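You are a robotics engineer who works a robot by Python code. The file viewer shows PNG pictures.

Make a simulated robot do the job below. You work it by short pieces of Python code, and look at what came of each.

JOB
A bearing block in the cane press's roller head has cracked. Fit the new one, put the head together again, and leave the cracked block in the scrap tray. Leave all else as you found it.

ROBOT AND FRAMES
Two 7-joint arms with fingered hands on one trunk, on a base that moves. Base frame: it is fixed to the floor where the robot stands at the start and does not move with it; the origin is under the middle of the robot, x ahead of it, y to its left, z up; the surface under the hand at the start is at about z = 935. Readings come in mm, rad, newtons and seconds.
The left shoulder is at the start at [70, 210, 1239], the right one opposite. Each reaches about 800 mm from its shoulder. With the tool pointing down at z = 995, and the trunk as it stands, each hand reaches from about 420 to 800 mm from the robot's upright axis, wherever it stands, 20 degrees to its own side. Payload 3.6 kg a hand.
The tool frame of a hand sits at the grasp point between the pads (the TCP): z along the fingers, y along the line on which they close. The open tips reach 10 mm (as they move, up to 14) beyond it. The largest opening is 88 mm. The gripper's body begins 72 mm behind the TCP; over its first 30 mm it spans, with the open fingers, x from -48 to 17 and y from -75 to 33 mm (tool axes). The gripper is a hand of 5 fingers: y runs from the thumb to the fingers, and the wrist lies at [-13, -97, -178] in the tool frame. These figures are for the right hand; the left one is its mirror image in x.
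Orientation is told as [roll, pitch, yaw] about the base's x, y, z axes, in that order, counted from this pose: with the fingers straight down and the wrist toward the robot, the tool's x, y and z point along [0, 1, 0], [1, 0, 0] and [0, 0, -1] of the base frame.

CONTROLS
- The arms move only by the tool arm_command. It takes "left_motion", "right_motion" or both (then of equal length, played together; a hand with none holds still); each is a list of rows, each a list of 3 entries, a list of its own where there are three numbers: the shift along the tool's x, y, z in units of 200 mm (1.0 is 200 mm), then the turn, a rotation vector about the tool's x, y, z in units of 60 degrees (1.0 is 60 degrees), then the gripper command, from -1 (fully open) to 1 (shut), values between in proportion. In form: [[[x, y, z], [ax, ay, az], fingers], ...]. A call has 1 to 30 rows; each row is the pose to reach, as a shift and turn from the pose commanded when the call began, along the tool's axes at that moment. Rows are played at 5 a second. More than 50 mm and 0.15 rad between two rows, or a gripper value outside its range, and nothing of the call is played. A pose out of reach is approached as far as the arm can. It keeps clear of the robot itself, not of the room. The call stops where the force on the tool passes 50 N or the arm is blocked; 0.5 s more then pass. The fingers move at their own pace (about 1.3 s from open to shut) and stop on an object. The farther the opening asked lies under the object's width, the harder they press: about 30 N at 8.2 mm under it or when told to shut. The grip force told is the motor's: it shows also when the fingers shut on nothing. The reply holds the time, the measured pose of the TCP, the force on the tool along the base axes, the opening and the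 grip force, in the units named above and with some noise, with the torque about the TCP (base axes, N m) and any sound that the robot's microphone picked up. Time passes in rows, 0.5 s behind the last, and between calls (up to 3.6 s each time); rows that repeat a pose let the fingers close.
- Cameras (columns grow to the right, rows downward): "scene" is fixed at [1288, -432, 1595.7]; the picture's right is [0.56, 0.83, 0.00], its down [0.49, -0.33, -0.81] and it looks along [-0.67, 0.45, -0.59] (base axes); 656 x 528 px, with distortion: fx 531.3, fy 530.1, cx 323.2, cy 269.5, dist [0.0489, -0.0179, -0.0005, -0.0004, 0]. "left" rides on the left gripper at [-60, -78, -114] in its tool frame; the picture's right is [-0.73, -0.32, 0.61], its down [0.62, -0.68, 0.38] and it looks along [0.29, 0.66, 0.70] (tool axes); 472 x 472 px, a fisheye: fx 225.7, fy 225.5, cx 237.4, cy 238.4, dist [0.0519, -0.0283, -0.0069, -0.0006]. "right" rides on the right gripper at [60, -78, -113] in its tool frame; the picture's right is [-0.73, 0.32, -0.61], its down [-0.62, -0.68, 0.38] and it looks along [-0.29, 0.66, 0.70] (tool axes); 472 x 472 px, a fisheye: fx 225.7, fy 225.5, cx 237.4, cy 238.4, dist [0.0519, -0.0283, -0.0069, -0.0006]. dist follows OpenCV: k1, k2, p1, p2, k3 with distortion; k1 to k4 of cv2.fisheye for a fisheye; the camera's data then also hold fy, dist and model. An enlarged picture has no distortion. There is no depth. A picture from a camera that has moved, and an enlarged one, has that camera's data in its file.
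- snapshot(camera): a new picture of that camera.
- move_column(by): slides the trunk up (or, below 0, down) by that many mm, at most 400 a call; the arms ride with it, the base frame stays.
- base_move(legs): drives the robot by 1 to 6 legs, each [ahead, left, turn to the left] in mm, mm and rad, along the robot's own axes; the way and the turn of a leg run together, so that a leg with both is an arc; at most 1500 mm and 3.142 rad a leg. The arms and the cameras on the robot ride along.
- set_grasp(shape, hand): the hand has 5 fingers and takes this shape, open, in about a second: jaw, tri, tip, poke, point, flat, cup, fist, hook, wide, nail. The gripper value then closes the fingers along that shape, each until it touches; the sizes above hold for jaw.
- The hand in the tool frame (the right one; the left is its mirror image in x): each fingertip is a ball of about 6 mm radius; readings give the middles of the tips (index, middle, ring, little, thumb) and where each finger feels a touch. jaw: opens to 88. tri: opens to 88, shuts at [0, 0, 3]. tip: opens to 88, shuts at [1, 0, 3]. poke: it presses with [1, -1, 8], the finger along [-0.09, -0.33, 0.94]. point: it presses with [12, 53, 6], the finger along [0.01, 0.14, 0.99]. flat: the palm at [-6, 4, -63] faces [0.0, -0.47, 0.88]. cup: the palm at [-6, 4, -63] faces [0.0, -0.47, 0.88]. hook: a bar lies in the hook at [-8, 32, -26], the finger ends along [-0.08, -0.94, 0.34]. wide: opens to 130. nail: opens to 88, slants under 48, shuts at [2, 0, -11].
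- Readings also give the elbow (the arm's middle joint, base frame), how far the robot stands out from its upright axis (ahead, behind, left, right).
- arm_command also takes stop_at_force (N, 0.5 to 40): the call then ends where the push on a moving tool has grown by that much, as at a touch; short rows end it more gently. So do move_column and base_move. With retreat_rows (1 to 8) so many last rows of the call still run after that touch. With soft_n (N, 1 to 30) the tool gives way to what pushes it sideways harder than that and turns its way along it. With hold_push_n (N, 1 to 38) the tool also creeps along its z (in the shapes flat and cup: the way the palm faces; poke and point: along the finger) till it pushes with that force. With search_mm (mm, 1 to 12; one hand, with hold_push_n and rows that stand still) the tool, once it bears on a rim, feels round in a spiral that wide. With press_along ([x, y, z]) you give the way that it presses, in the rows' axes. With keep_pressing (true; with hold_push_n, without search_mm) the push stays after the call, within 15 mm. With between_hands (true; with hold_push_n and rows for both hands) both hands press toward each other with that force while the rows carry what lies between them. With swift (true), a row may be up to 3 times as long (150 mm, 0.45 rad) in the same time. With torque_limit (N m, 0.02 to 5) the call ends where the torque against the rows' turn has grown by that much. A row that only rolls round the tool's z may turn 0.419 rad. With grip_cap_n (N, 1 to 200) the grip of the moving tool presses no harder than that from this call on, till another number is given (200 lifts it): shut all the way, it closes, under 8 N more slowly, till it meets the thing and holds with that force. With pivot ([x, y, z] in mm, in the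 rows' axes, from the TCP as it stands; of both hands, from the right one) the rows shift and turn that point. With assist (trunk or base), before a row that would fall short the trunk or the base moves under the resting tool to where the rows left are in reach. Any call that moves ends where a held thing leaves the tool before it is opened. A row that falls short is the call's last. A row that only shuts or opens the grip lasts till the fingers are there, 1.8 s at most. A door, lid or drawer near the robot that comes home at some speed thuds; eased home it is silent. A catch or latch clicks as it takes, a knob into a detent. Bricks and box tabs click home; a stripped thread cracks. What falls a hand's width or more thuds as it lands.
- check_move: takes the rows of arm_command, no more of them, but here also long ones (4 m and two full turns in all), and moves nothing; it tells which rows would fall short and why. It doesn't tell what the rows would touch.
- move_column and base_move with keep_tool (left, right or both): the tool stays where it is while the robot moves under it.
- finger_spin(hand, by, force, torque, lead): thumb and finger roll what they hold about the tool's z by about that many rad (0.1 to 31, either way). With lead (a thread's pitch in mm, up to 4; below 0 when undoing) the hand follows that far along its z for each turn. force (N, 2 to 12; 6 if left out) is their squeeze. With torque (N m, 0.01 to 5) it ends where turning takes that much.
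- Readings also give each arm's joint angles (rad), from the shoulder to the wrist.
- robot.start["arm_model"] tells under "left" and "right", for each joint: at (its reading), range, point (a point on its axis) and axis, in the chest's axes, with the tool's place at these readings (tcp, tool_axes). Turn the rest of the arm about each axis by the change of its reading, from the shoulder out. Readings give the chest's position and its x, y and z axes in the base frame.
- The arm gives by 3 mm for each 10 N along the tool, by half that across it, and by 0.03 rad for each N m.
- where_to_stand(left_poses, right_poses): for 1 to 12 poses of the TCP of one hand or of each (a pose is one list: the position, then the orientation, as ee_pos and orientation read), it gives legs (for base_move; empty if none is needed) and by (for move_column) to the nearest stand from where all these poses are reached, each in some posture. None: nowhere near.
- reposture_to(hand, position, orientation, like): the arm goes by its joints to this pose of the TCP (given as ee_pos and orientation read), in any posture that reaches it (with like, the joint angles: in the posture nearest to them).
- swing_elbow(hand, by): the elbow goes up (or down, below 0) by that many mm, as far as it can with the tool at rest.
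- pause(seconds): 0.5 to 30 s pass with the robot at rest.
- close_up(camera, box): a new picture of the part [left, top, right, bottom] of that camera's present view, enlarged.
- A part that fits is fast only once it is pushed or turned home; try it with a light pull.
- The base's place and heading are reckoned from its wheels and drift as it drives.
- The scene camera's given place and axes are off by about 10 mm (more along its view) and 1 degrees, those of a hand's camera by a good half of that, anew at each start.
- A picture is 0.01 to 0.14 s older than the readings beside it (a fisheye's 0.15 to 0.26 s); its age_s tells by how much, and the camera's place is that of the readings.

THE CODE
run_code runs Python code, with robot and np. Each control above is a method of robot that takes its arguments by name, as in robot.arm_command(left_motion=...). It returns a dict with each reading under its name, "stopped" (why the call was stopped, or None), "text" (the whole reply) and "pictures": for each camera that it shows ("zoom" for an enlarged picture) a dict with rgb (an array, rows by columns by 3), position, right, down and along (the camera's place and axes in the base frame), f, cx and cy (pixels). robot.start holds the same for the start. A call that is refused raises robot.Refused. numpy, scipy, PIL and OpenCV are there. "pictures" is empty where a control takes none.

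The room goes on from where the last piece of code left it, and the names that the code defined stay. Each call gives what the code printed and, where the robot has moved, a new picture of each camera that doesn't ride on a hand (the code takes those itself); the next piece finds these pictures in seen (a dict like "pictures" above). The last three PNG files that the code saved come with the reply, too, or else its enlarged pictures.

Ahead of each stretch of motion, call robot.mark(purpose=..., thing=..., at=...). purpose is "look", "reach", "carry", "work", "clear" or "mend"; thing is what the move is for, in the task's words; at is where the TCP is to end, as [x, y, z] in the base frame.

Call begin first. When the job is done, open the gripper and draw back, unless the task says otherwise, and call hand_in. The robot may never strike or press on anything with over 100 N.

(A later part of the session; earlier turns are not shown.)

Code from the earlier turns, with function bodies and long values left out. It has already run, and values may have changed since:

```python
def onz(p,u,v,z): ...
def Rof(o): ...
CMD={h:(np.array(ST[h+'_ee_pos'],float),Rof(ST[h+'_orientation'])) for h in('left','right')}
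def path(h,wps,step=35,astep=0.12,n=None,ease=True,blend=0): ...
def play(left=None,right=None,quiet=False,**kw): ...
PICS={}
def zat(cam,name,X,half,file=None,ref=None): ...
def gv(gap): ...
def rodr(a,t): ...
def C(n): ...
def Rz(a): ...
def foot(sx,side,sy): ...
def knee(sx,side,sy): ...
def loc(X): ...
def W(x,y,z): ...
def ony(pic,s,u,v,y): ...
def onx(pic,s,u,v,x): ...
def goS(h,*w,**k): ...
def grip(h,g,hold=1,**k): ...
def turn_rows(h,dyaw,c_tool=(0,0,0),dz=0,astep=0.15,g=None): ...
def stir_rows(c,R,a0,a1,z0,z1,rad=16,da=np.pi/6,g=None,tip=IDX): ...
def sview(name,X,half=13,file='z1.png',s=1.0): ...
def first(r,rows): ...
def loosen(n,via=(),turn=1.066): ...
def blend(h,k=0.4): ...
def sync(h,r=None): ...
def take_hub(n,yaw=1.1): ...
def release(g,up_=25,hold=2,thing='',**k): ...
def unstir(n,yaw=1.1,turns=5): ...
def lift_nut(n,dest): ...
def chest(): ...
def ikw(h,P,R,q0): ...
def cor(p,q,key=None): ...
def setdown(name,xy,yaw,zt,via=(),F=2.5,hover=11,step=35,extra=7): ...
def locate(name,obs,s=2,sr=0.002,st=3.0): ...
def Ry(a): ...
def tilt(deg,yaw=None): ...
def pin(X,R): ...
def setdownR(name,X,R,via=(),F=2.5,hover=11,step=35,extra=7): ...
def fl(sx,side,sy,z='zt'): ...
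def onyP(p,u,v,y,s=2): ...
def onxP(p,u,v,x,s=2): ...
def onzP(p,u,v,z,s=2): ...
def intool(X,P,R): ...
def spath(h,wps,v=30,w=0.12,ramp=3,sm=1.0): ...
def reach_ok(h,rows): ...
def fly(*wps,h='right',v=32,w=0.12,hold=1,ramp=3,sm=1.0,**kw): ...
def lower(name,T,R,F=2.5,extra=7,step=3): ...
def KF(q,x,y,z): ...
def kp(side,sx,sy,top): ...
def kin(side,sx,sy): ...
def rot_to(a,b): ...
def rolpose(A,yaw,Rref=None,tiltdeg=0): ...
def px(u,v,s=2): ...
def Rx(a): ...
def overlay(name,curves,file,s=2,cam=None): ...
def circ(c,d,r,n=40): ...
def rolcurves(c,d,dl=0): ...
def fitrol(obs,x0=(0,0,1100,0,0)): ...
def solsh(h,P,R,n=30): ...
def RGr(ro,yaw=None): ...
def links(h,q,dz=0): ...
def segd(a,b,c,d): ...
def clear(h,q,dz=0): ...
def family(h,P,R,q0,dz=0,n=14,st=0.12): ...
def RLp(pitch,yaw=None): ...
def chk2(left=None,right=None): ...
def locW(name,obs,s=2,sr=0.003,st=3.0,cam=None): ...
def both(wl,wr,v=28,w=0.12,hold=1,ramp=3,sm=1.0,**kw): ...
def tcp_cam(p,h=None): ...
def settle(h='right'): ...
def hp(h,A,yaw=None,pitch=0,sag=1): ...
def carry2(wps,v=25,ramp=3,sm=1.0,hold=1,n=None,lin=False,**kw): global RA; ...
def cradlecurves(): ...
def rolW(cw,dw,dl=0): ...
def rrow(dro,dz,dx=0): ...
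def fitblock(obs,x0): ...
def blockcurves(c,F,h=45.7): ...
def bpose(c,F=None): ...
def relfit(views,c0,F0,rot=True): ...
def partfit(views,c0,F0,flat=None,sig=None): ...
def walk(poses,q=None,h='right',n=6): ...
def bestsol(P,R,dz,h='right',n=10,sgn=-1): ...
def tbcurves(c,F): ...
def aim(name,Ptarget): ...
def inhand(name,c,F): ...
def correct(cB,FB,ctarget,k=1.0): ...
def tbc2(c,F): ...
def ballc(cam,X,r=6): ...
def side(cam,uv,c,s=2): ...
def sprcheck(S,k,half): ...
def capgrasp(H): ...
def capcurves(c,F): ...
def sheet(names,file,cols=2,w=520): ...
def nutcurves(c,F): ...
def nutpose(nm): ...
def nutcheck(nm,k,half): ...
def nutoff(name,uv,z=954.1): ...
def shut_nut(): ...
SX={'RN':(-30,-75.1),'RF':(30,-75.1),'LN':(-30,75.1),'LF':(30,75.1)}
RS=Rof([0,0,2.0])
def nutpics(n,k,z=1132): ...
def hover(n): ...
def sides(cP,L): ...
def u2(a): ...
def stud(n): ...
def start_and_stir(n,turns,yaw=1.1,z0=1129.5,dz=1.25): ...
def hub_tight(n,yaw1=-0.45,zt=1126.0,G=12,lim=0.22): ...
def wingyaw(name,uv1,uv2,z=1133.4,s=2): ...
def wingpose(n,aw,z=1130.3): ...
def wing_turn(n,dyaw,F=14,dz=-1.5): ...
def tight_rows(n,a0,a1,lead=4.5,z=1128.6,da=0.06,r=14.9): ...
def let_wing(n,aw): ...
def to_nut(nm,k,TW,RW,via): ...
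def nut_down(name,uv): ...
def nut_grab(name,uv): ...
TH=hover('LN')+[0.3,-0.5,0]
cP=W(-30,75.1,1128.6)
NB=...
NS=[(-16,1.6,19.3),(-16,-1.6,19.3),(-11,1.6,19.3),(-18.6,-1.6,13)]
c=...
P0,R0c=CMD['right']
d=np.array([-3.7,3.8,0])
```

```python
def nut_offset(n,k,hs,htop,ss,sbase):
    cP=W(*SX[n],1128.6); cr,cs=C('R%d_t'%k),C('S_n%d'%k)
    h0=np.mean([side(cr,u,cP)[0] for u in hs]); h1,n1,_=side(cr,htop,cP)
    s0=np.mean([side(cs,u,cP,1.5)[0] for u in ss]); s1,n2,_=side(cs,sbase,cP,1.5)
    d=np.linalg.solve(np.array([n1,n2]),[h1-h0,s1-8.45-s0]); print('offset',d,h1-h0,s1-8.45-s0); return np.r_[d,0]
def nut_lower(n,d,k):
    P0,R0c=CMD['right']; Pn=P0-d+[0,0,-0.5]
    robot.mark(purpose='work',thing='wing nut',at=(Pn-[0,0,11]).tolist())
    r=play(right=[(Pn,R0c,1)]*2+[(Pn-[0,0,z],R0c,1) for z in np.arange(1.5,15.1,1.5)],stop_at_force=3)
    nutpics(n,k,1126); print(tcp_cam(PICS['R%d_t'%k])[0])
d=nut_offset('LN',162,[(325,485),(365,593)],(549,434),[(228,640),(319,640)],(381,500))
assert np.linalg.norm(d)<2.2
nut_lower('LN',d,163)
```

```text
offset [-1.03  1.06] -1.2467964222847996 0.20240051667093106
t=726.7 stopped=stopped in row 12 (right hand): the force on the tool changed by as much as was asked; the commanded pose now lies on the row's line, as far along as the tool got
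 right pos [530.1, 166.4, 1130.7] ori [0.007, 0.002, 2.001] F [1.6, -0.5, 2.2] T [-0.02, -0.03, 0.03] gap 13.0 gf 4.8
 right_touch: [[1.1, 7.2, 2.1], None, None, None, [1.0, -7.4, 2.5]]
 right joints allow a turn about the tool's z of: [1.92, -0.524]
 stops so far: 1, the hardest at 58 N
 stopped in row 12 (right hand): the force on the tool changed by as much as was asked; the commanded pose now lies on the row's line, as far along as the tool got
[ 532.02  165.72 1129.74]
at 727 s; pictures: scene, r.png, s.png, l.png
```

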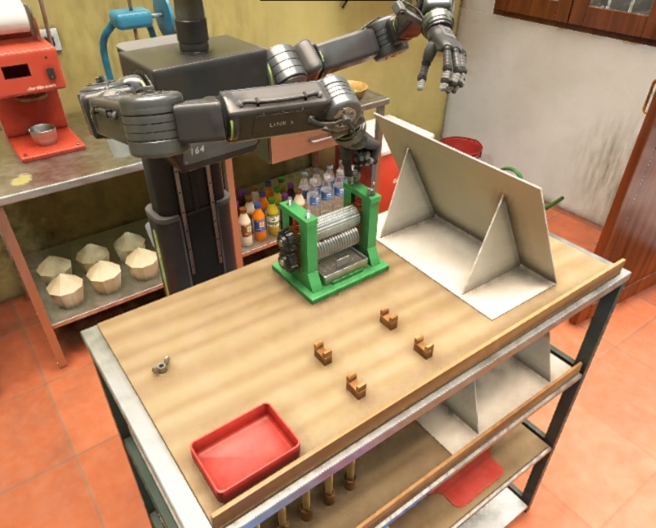

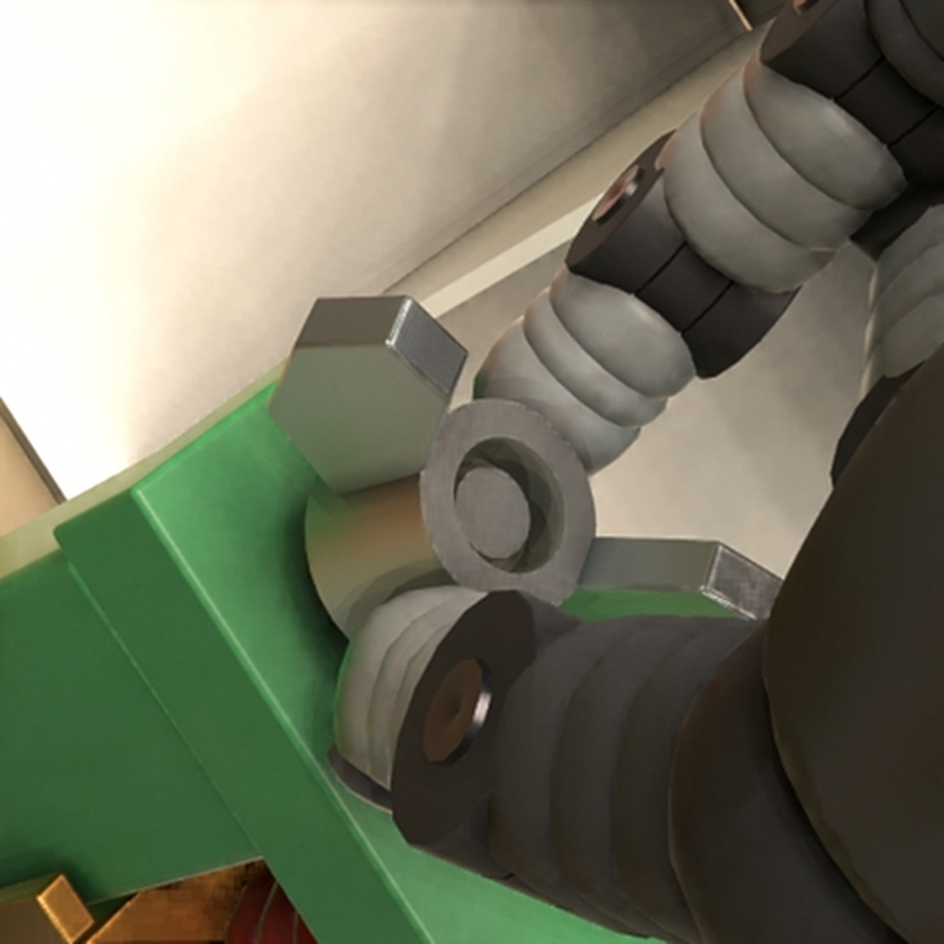

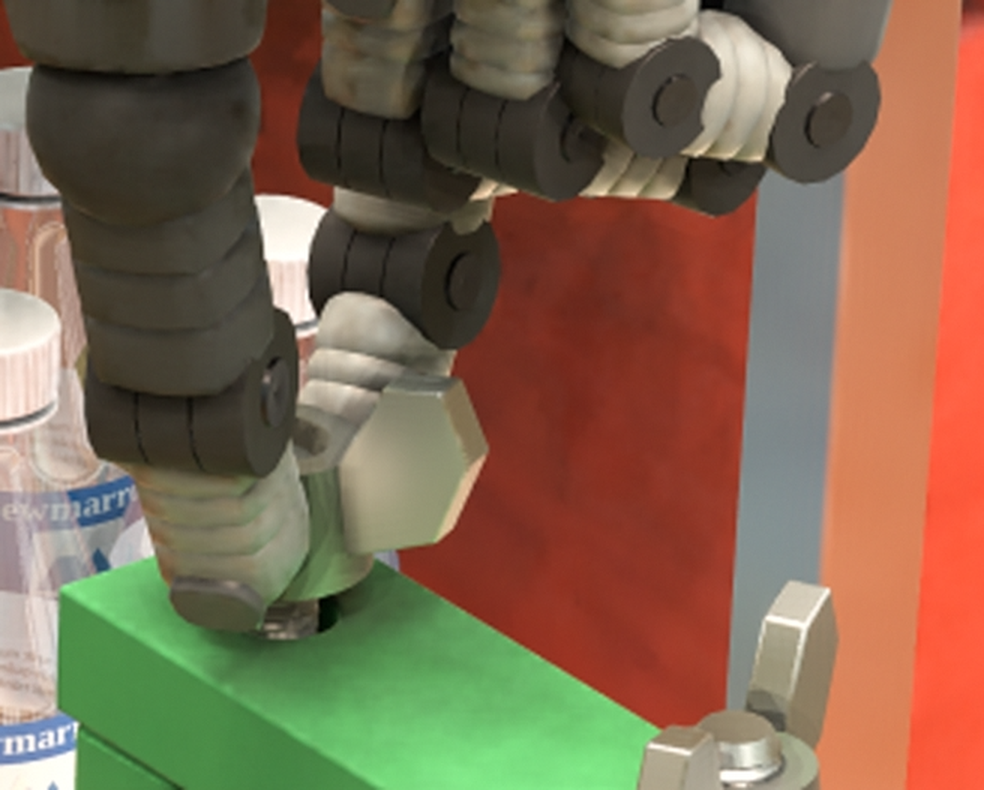

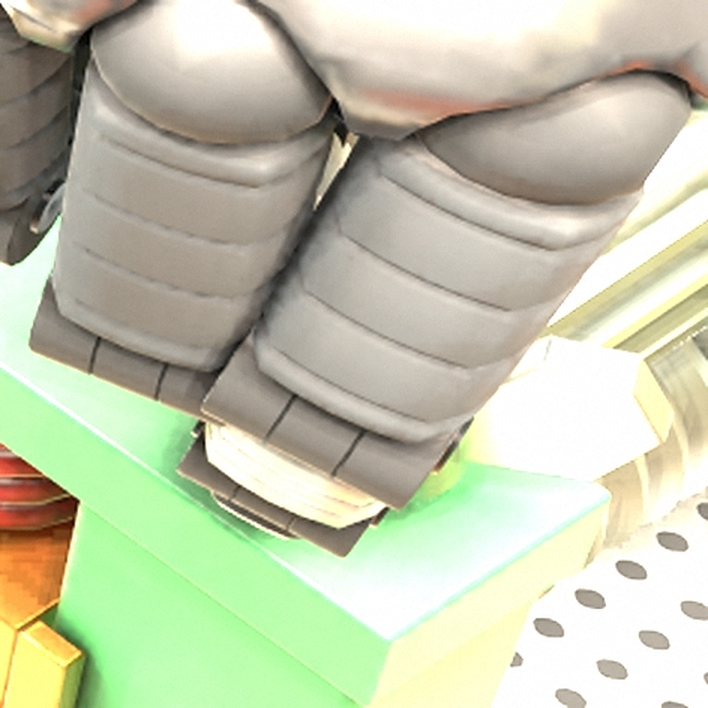

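```python
aS,zS=start_and_stir('LN',3.96,z0=1128.7,dz=1.2)
nutpics('LN',164,1124)
```

```text
t=728.7 stopped=None
 right pos [533.2, 165.2, 1130.9] ori [0.012, -0.006, 1.099] F [2.5, -3.8, 1.0] T [-0.02, 0.04, 0.06] gap 12.9 gf 4.6
 right_touch: [[-0.3, 6.7, 2.1], None, None, None, [0.5, -8.1, 2.6]]
 right joints allow a turn about the tool's z of: [1.047, -1.396]
 stops so far: 1, the hardest at 58 N
[[1.0, 9.7, 3.3], [-7.2, -1.6, -47.2], [-20.6, -3.5, -53.3], [-31.0, -5.5, -56.9], [-2.3, -12.2, 2.3]]
t=740.4 stopped=None
 right pos [527.3, 140.5, 1127.7] ori [0.003, -0.002, 1.105] F [-2.2, 2.4, 0.8] T [0.02, 0.02, 0.11] gap 59.4 gf 0.0
 right_touch: [[-1.4, 35.7, 3.1], None, None, None, None]
 right joints allow a turn about the tool's z of: [1.571, -1.571]
 stops so far: 1, the hardest at 58 N
50 [[2.4, 39.3, 3.1], [-5.7, -3.0, -39.8], [-21.0, -5.8, -47.2], [-30.2, -6.7, -51.5], [-0.7, -35.4, 2.0]]
at 741 s; pictures: scene, r.png, s.png, l.png
```

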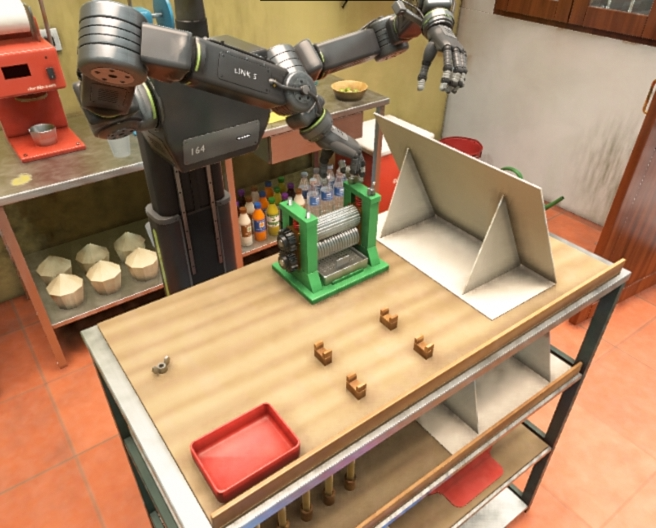

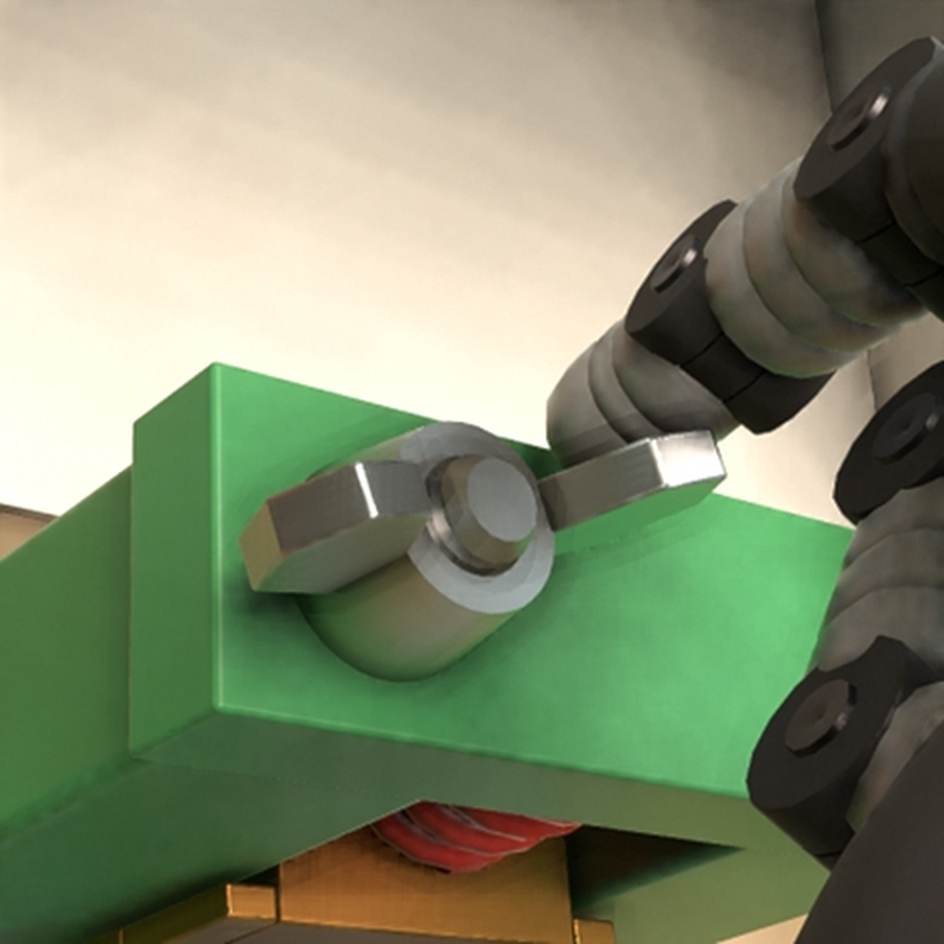

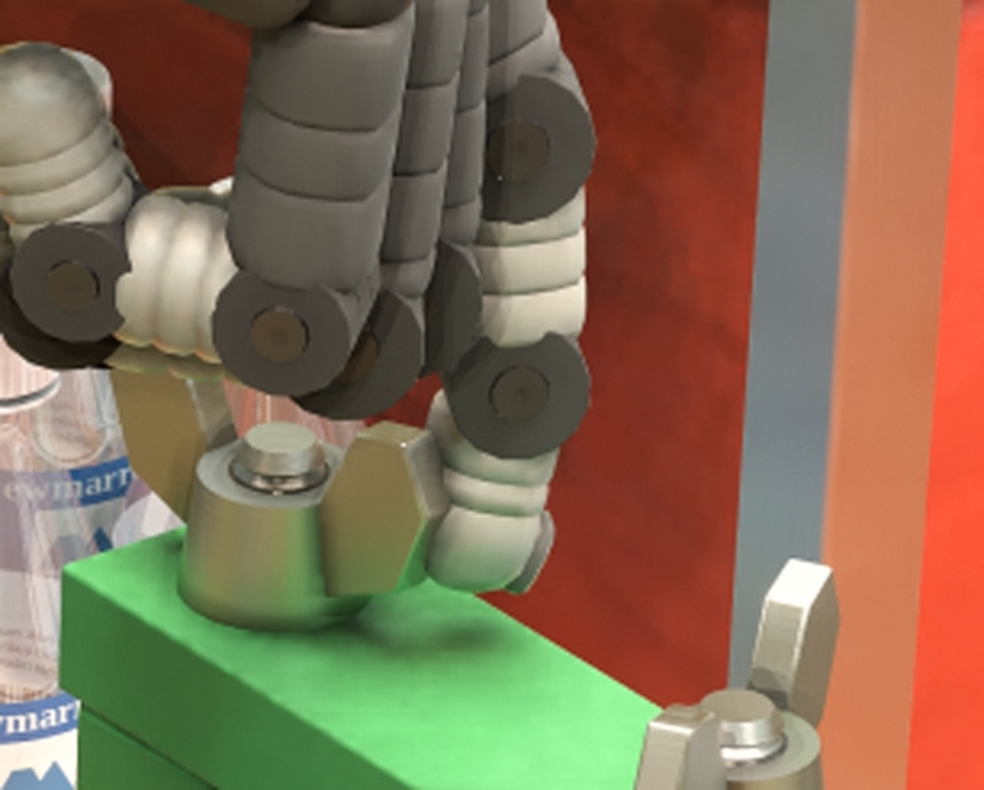

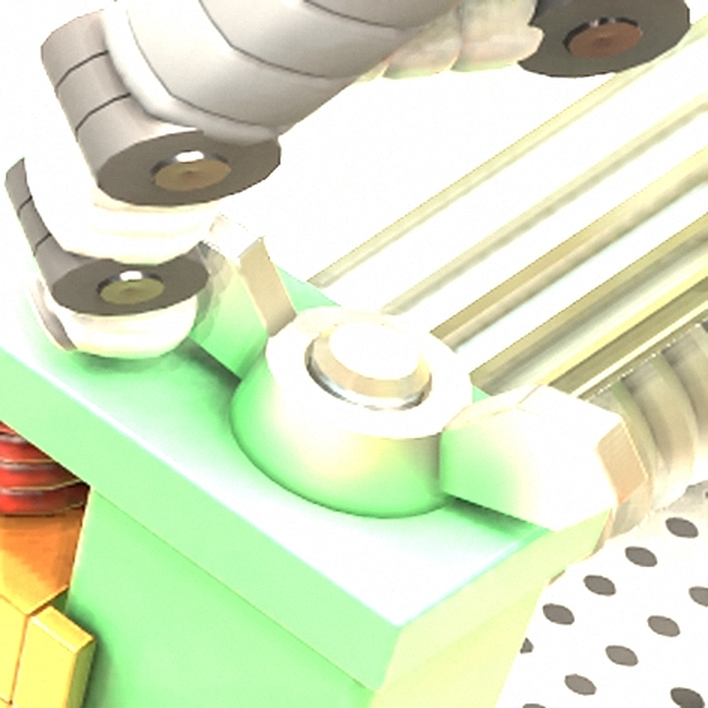

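```python
aw=wingyaw('R164_t',(689,457),(399,489)); print(aw)
def to_wing(n,aw,k):
    settle('right'); P0,R0c=CMD['right']; TW,RW=wingpose(n,aw,1128.4)
    robot.mark(purpose='work',thing='wing nut',at=TW.tolist())
    rows=path('right',[(TW,RW)],n=6,ease=False)
    rows=[(p,R,gv(g_)) for (p,R,_),g_ in zip(rows,(52,46,39,32,26,20))]+[(TW,RW,gv(18))]
    r=play(right=rows,grip_cap_n=25); nutpics(n,k,1124); print(r['right_fingertips'],TW,tcp_cam(PICS['R%d_t'%k])[0])
to_wing('LN',aw,165)
```

```text
0.323502155243239
t=743.5 stopped=None
 right pos [544.6, 171.0, 1129.5] ori [0.002, -0.003, 1.89] F [-0.8, 0.4, 0.1] T [0.02, 0.01, 0.01] gap 18.2 gf 0.0
 right joints allow a turn about the tool's z of: [1.92, -0.698]
 stops so far: 1, the hardest at 58 N
[[-0.2, 14.9, 4.1], [-5.7, -3.0, -39.8], [-21.0, -5.8, -47.2], [-30.2, -6.7, -51.5], [-0.4, -15.8, 2.6]] [ 544.49  170.07 1128.4 ] [ 544.19  168.68 1129.09]
at 744 s; pictures: scene, r.png, s.png, l.png
```

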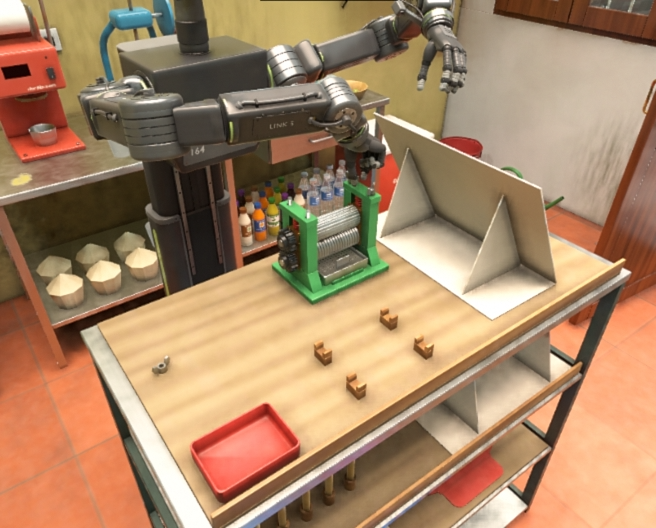

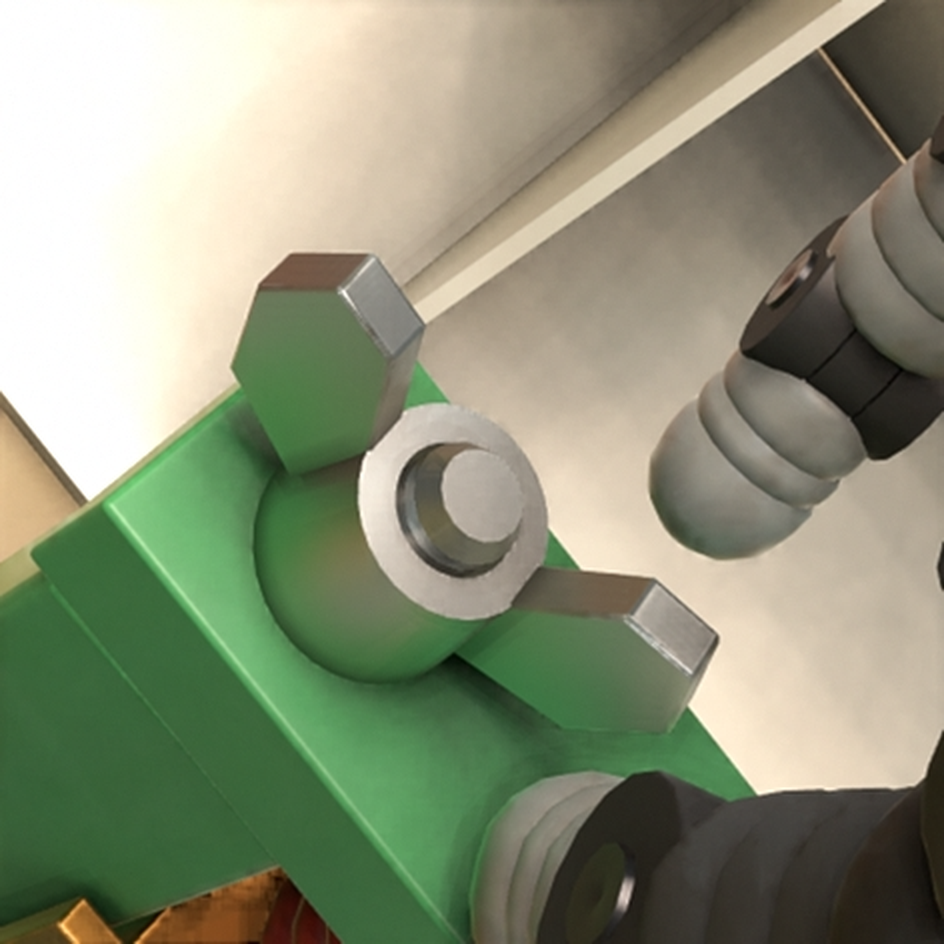

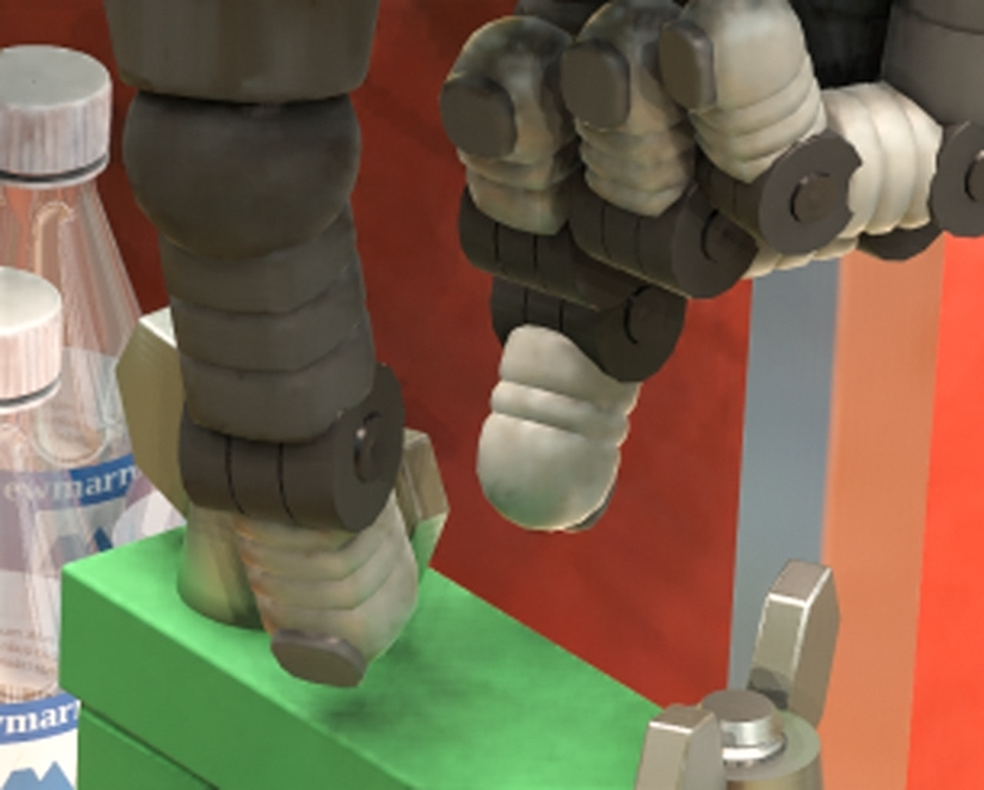

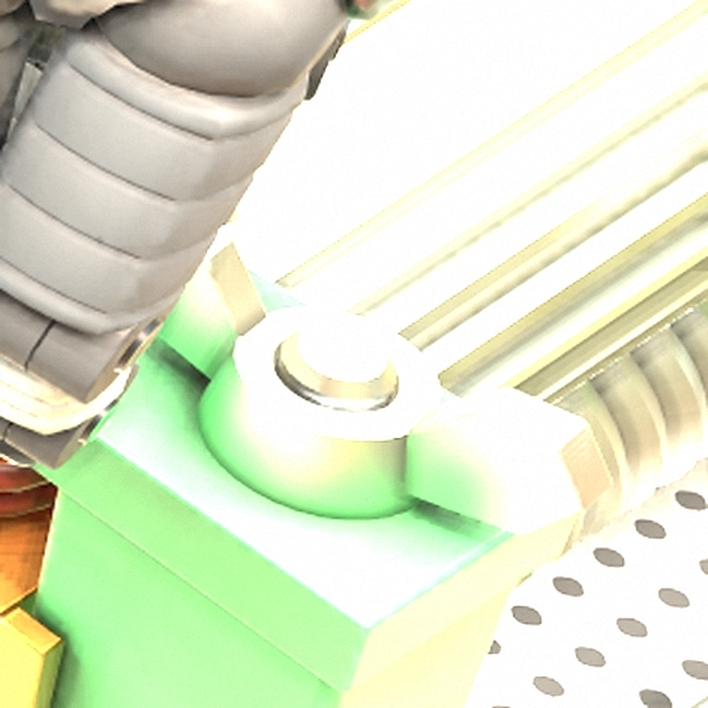

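```python
def tighten(n,k,uvs,uv1,uv2,a_seat=-0.15,a1=-1.1,F=22):
    nm='R%d_t'%k; aw=wingyaw(nm,uv1,uv2); Pc,Rc=tcp_cam(PICS[nm]); X=onz(C(nm),*px(*uvs),1128.6); s=stud(n)
    P0,R0c=CMD['right']; Pt=np.r_[(Pc-(X-s))[:2],P0[2]]; print('wing',aw,'book',Pt-P0); CMD['right']=(Pt,R0c)
    TW,RW=wingpose(n,aw,P0[2]-0.3)
    r=play(right=[(TW,RW,gv(14)),(TW,RW,gv(5)),(TW,RW,1),(TW,RW,1)],grip_cap_n=25,quiet=True); print(r['right_fingertips'],r['right_finger_gap'])
    rows=[]
    for a in np.linspace(aw,a1,int(np.ceil((aw-a1)/0.075))+1)[1:]:
        L=1.2+10.5*max(0,(a_seat-a)/(a_seat-a1))
        rows.append((s+[0,0,TW[2]]+14.7*u2(a)+L*u2(a-np.pi/2),Rof([0,0,a+np.pi/2]),1))
    assert 'every row' in first(None,rows)
    r=play(right=rows,stop_at_force=F); print(r['right_fingertips']); nutpics(n,k+1,1124); return r
r=tighten('LN',165,(484,495),(672,627),(381,307))
```

```text
wing 0.11291677703036858 book [1.13 0.57 0.  ]
Traceback (most recent call last):
  File "code266", line 13, in <module>
    r=tighten('LN',165,(484,495),(672,627),(381,307))
  File "code266", line 6, in tighten
    r=play(right=[(TW,RW,gv(14)),(TW,RW,gv(5)),(TW,RW,1),(TW,RW,1)],grip_cap_n=25,quiet=True); print(r['right_fingertips'],r['right_finger_gap'])
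  File "code10", line 40, in play
    r=upd(robot.arm_command(**a,**kw))
          ~~~~~~~~~~~~~~~~~^^^^^^^^^^
Refused: row 1 steps farther than a row can; nothing moved
at 744 s; pictures: scene
```

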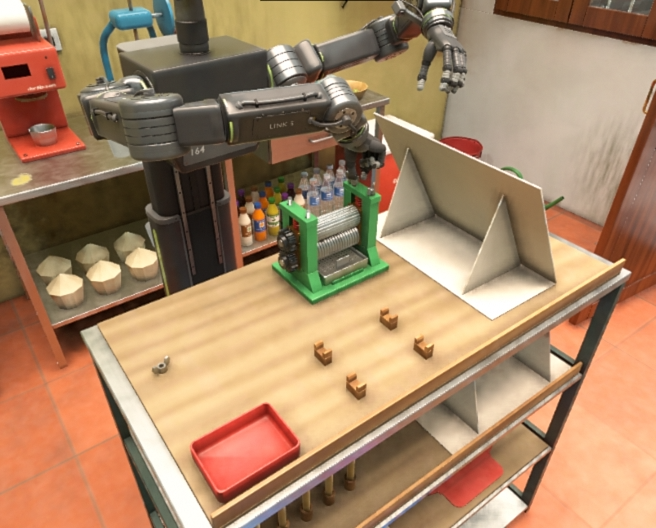

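```python
def tighten(n,k,uvs,uv1,uv2,a_seat=-0.15,a1=-1.1,F=22):
    nm='R%d_t'%k; aw=wingyaw(nm,uv1,uv2); Pc,Rc=tcp_cam(PICS[nm]); X=onz(C(nm),*px(*uvs),1128.6); s=stud(n)
    P0,R0c=CMD['right']; Pt=np.r_[(Pc-(X-s))[:2],P0[2]]; print('wing',aw,'book',Pt-P0); CMD['right']=(Pt,R0c)
    TW,RW=wingpose(n,aw,P0[2]-0.3)
    rows=[(p,R,g_) for (p,R,_),g_ in zip(path('right',[(TW,RW)],n=3,ease=False),(gv(15),gv(10),gv(4)))]
    r=play(right=rows+[(TW,RW,1),(TW,RW,1)],grip_cap_n=25,quiet=True); print(r['right_fingertips'],r['right_finger_gap'])
    rows=[]
    for a in np.linspace(aw,a1,int(np.ceil((aw-a1)/0.075))+1)[1:]:
        L=1.2+10.5*max(0,(a_seat-a)/(a_seat-a1))
        rows.append((s+[0,0,TW[2]]+14.7*u2(a)+L*u2(a-np.pi/2),Rof([0,0,a+np.pi/2]),1))
    assert 'every row' in first(None,rows)
    r=play(right=rows,stop_at_force=F); print(r['right_fingertips']); nutpics(n,k+1,1124); return r
r=tighten('LN',165,(484,495),(672,627),(381,307))
```

```text
wing 0.11291677703036858 book [0. 0. 0.]
[[1.3, 5.5, 3.1], [-7.3, -3.4, -46.1], [-20.4, -5.7, -52.8], [-29.6, -6.5, -57.9], [-0.5, -4.5, 0.7]] 2.7
t=749.7 stopped=None
 right pos [533.6, 150.2, 1129.3] ori [0.002, -0.007, 0.469] F [15.2, 10.1, 2.0] T [0.07, -0.13, 0.05] gap 2.0 gf 25.0
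 right_touch: [[0.3, 8.2, 3.6], None, None, None, [1.4, 4.0, 0.3]]
 right joints allow a turn about the tool's z of: [1.047, -2.269]
 stops so far: 1, the hardest at 58 N
[[0.9, 11.6, 3.6], [-7.6, -1.1, -48.4], [-22.2, -3.8, -54.4], [-30.9, -5.3, -58.7], [-0.4, -0.4, -0.1]]
at 750 s; pictures: scene, r.png, s.png, l.png
```

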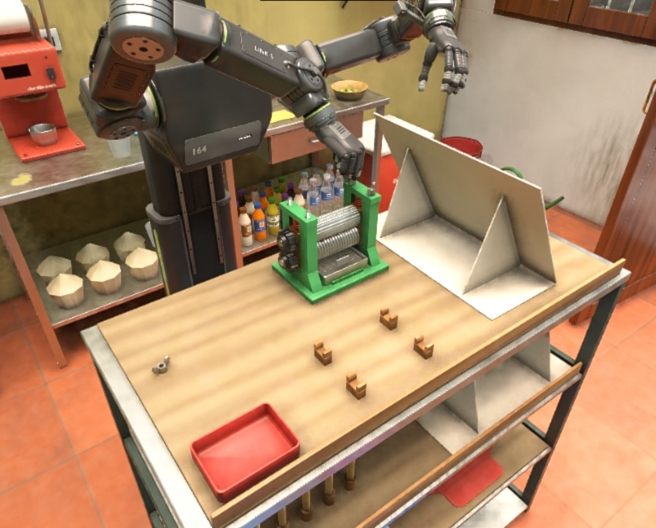

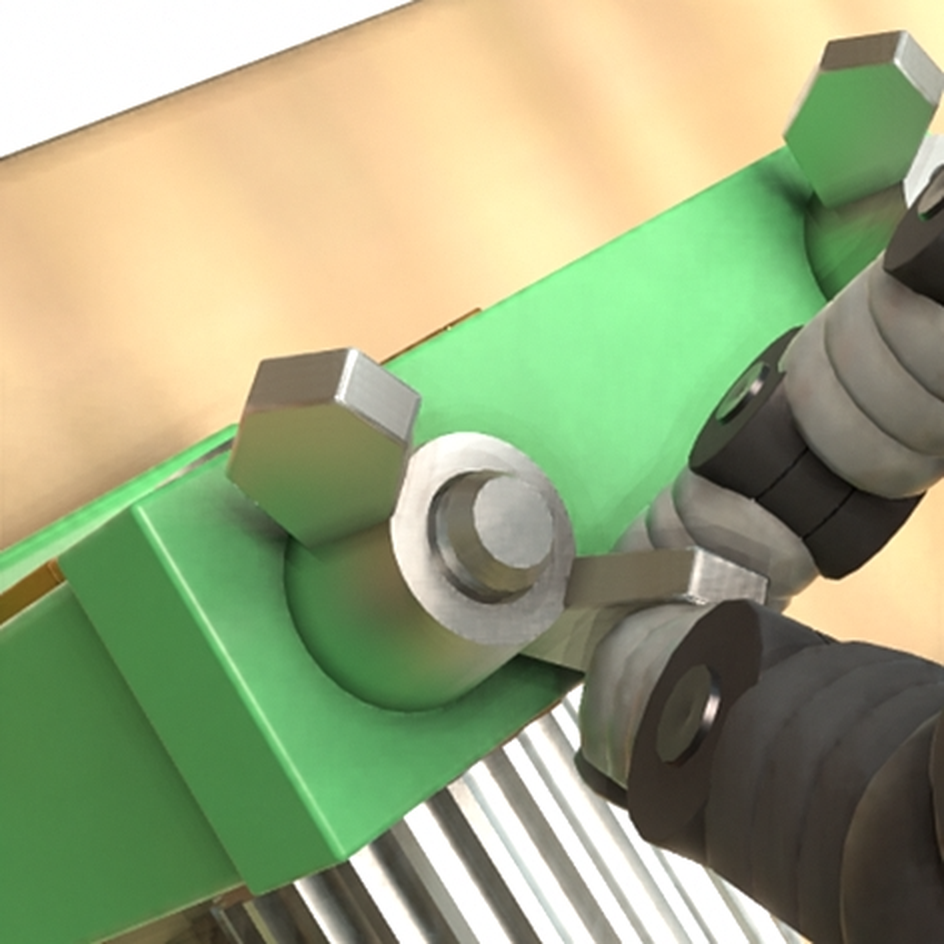

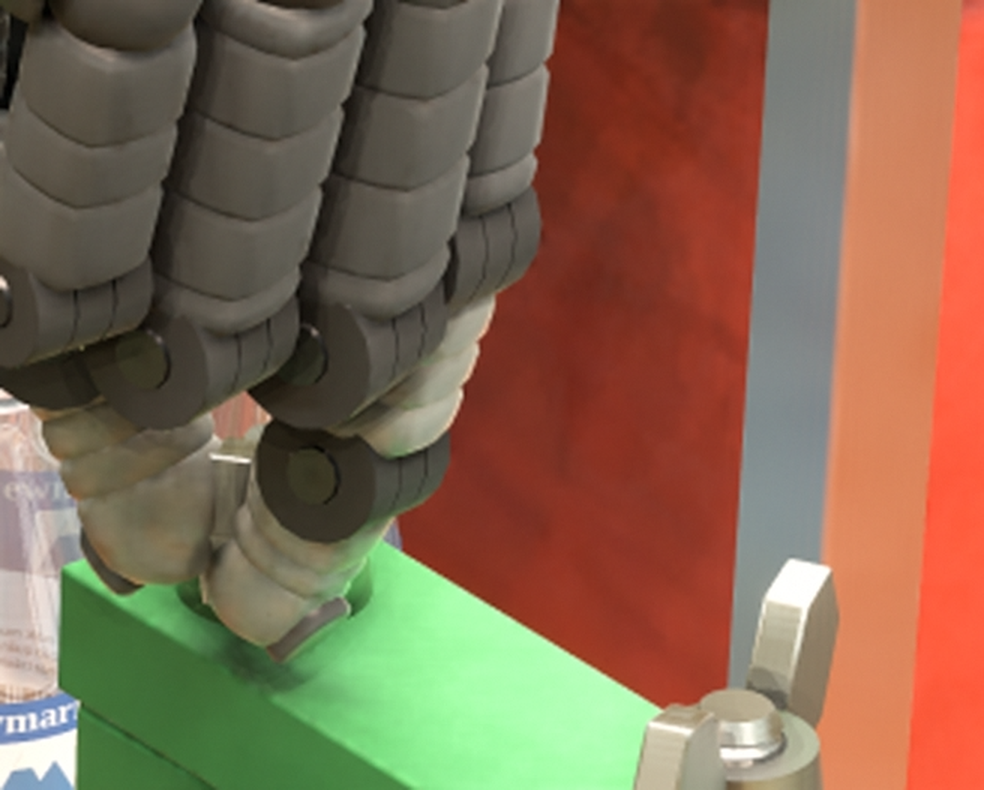

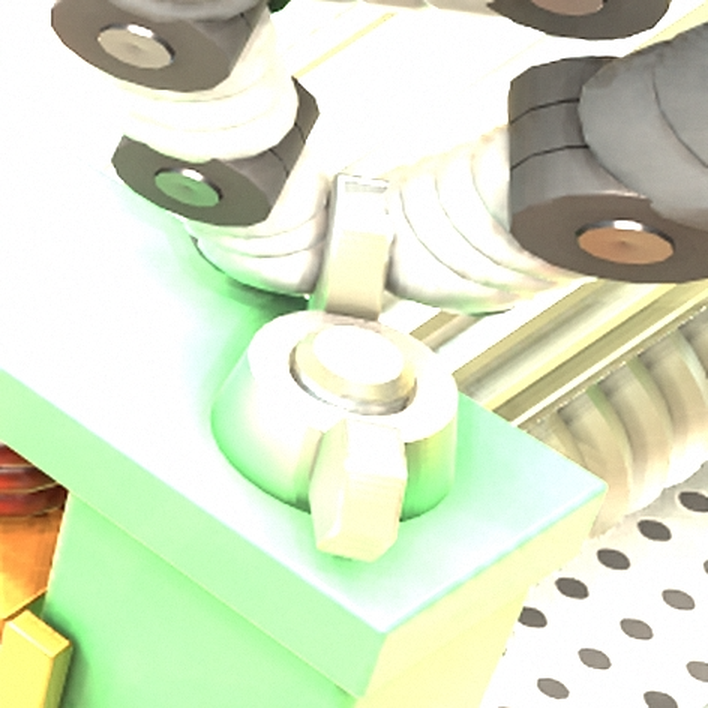

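```python
aw=wingyaw('R166_t',(728,578),(378,392)); print(aw)
P0,R0c=CMD['right']
r=play(right=[(P0+L*u2(aw-0.08-np.pi/2),R0c,1) for L in(1,2,3)],stop_at_force=6)
TW,RW=let_wing('LN',aw-0.1)
TN,RN_=to_nut('C',167,TW,RW,[(np.array([570,40,1175.]),Rof([0,0,0.5])),(np.array([625,-200,1110.]),Rof([0,0,0.42]))])
zat('scene','S_h3',W(0,75.1,1115),26,'l.png')
```

```text
-0.9040188479180947
t=750.7 stopped=None
 right pos [528.7, 149.0, 1129.8] ori [0.002, -0.008, 0.469] F [13.6, 11.0, -0.6] T [0.06, -0.12, 0.07] gap 3.0 gf 25.4
 right_touch: [[-0.1, 11.4, 5.5], None, None, None, [-0.1, 7.4, -1.2]]
 right joints allow a turn about the tool's z of: [1.047, -2.269]
 stops so far: 1, the hardest at 58 N
t=758.5 stopped=None
 right pos [632.7, -306.7, 958.0] ori [0.004, 0.008, 0.42] F [-0.6, 0.4, -0.3] T [0.01, -0.02, -0.01] gap 26.4 gf 0.0
 left_mean force: [0.08, 0.11, 0.07]
 right_mean force: [-0.12, -0.11, -0.15]
 right joints allow a turn about the tool's z of: [1.92, -1.571]
 stops so far: 1, the hardest at 58 N
cam [ 633.45 -307.75  958.54] want [ 638.55 -304.34  954.4 ] [[0.7, 20.1, 4.9], [-7.3, -2.7, -39.2], [-21.2, -6.0, -47.1], [-30.3, -6.4, -52.4], [0.1, -20.9, 2.7]]
at 758 s; pictures: scene, s.png, r.png, l.png
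```

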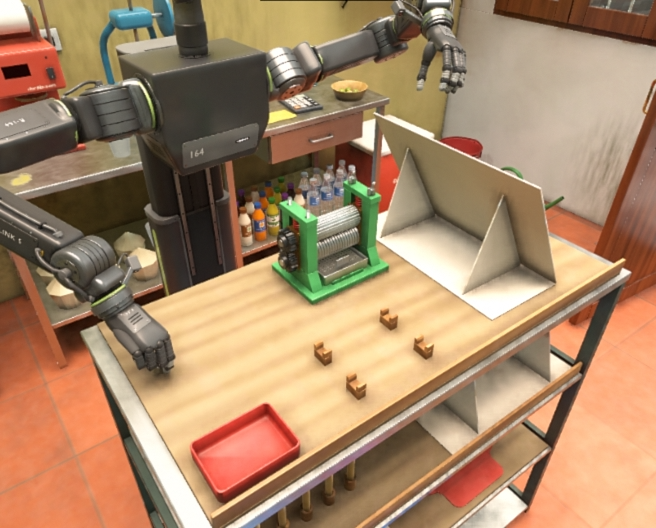

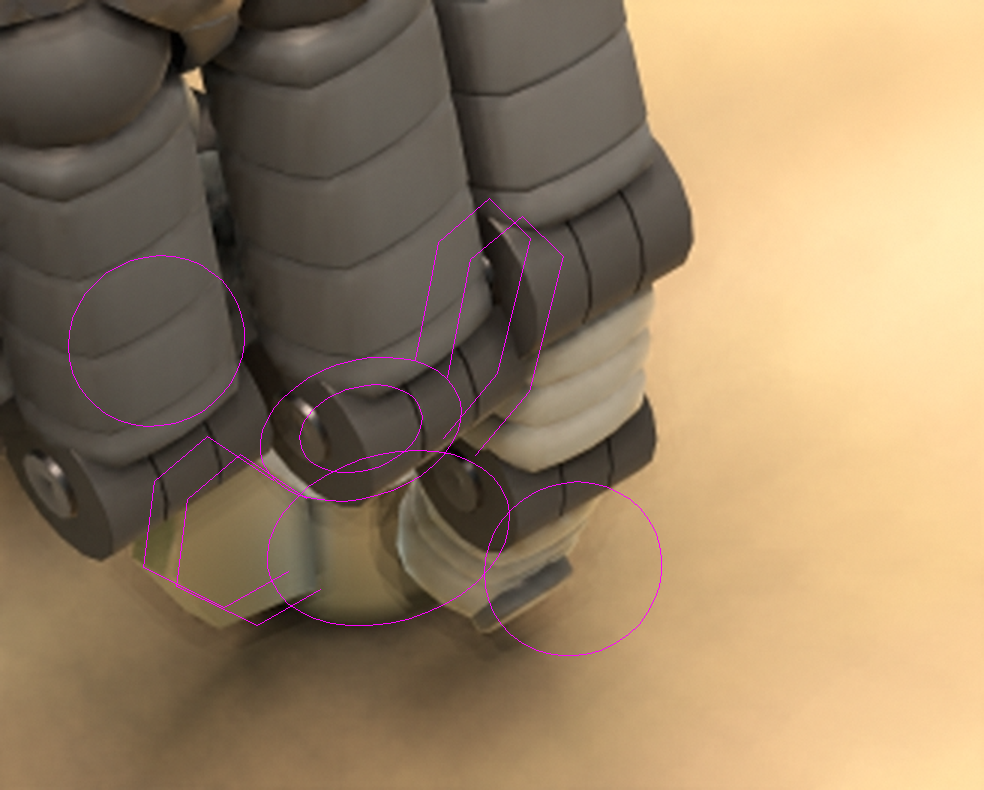

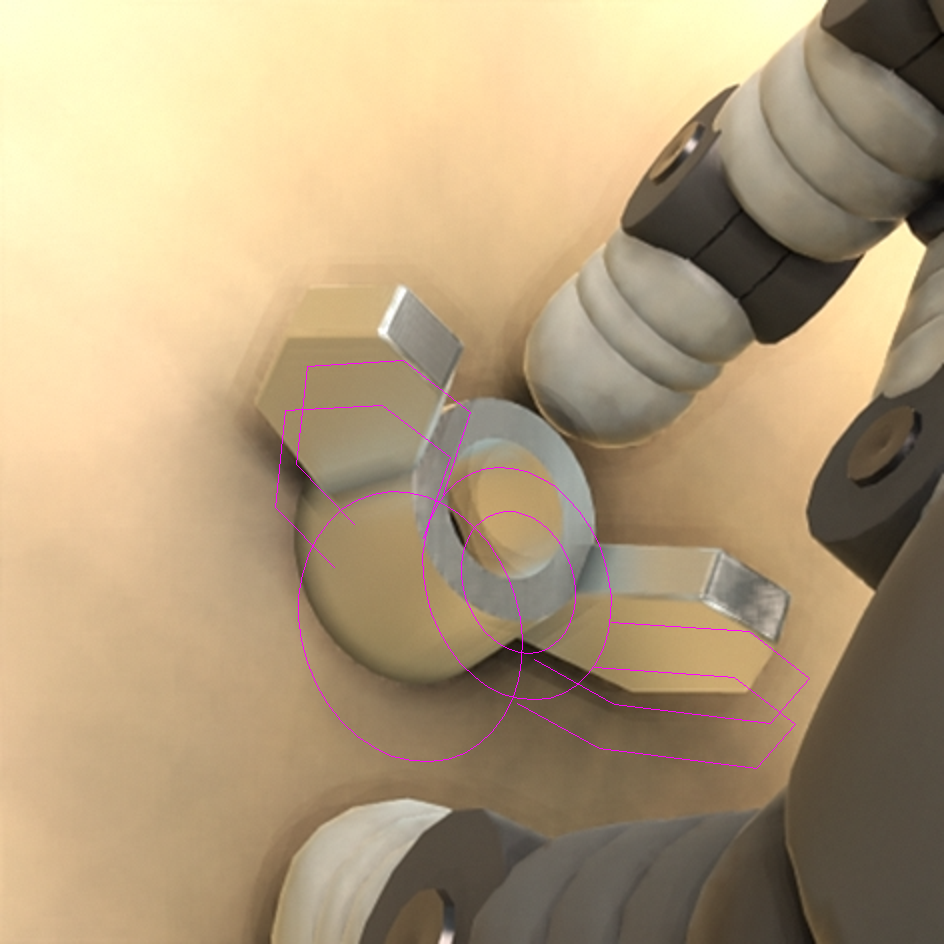

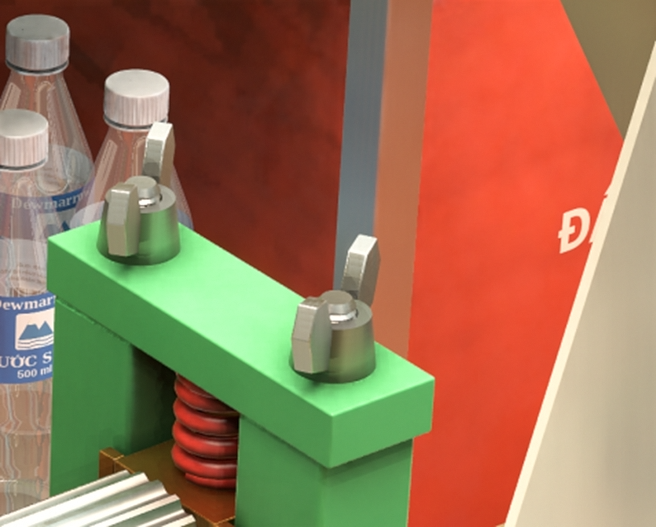

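```python
print('LN wing',wingyaw('S_h3',(122,186),(161,129),s=1))
r=nut_down('R167_t',(505,509)); nutcheck('C',168,16.5)
```

```text
LN wing -0.9323655252063742
[0.69 6.15 4.4 ]
t=759.8 stopped=None
 right pos [638.4, -304.0, 955.0] ori [0.002, 0.008, 0.42] F [0.0, 0.7, -0.2] T [-0.02, 0.02, 0.01] gap 21.9 gf 0.1
 right_touch: [[2.3, 17.4, 10.1], None, None, None, None]
 right joints allow a turn about the tool's z of: [2.094, -1.571]
 stops so far: 1, the hardest at 58 N
cam [ 637.42 -304.98  954.92] want [ 638.55 -304.34  954.4 ] [[-0.5, 16.2, 2.9], [-7.3, -2.7, -39.2], [-21.2, -6.0, -47.1], [-30.3, -6.4, -52.4], [0.2, -17.7, 1.8]]
at 760 s; pictures: scene, s.png, r.png
```

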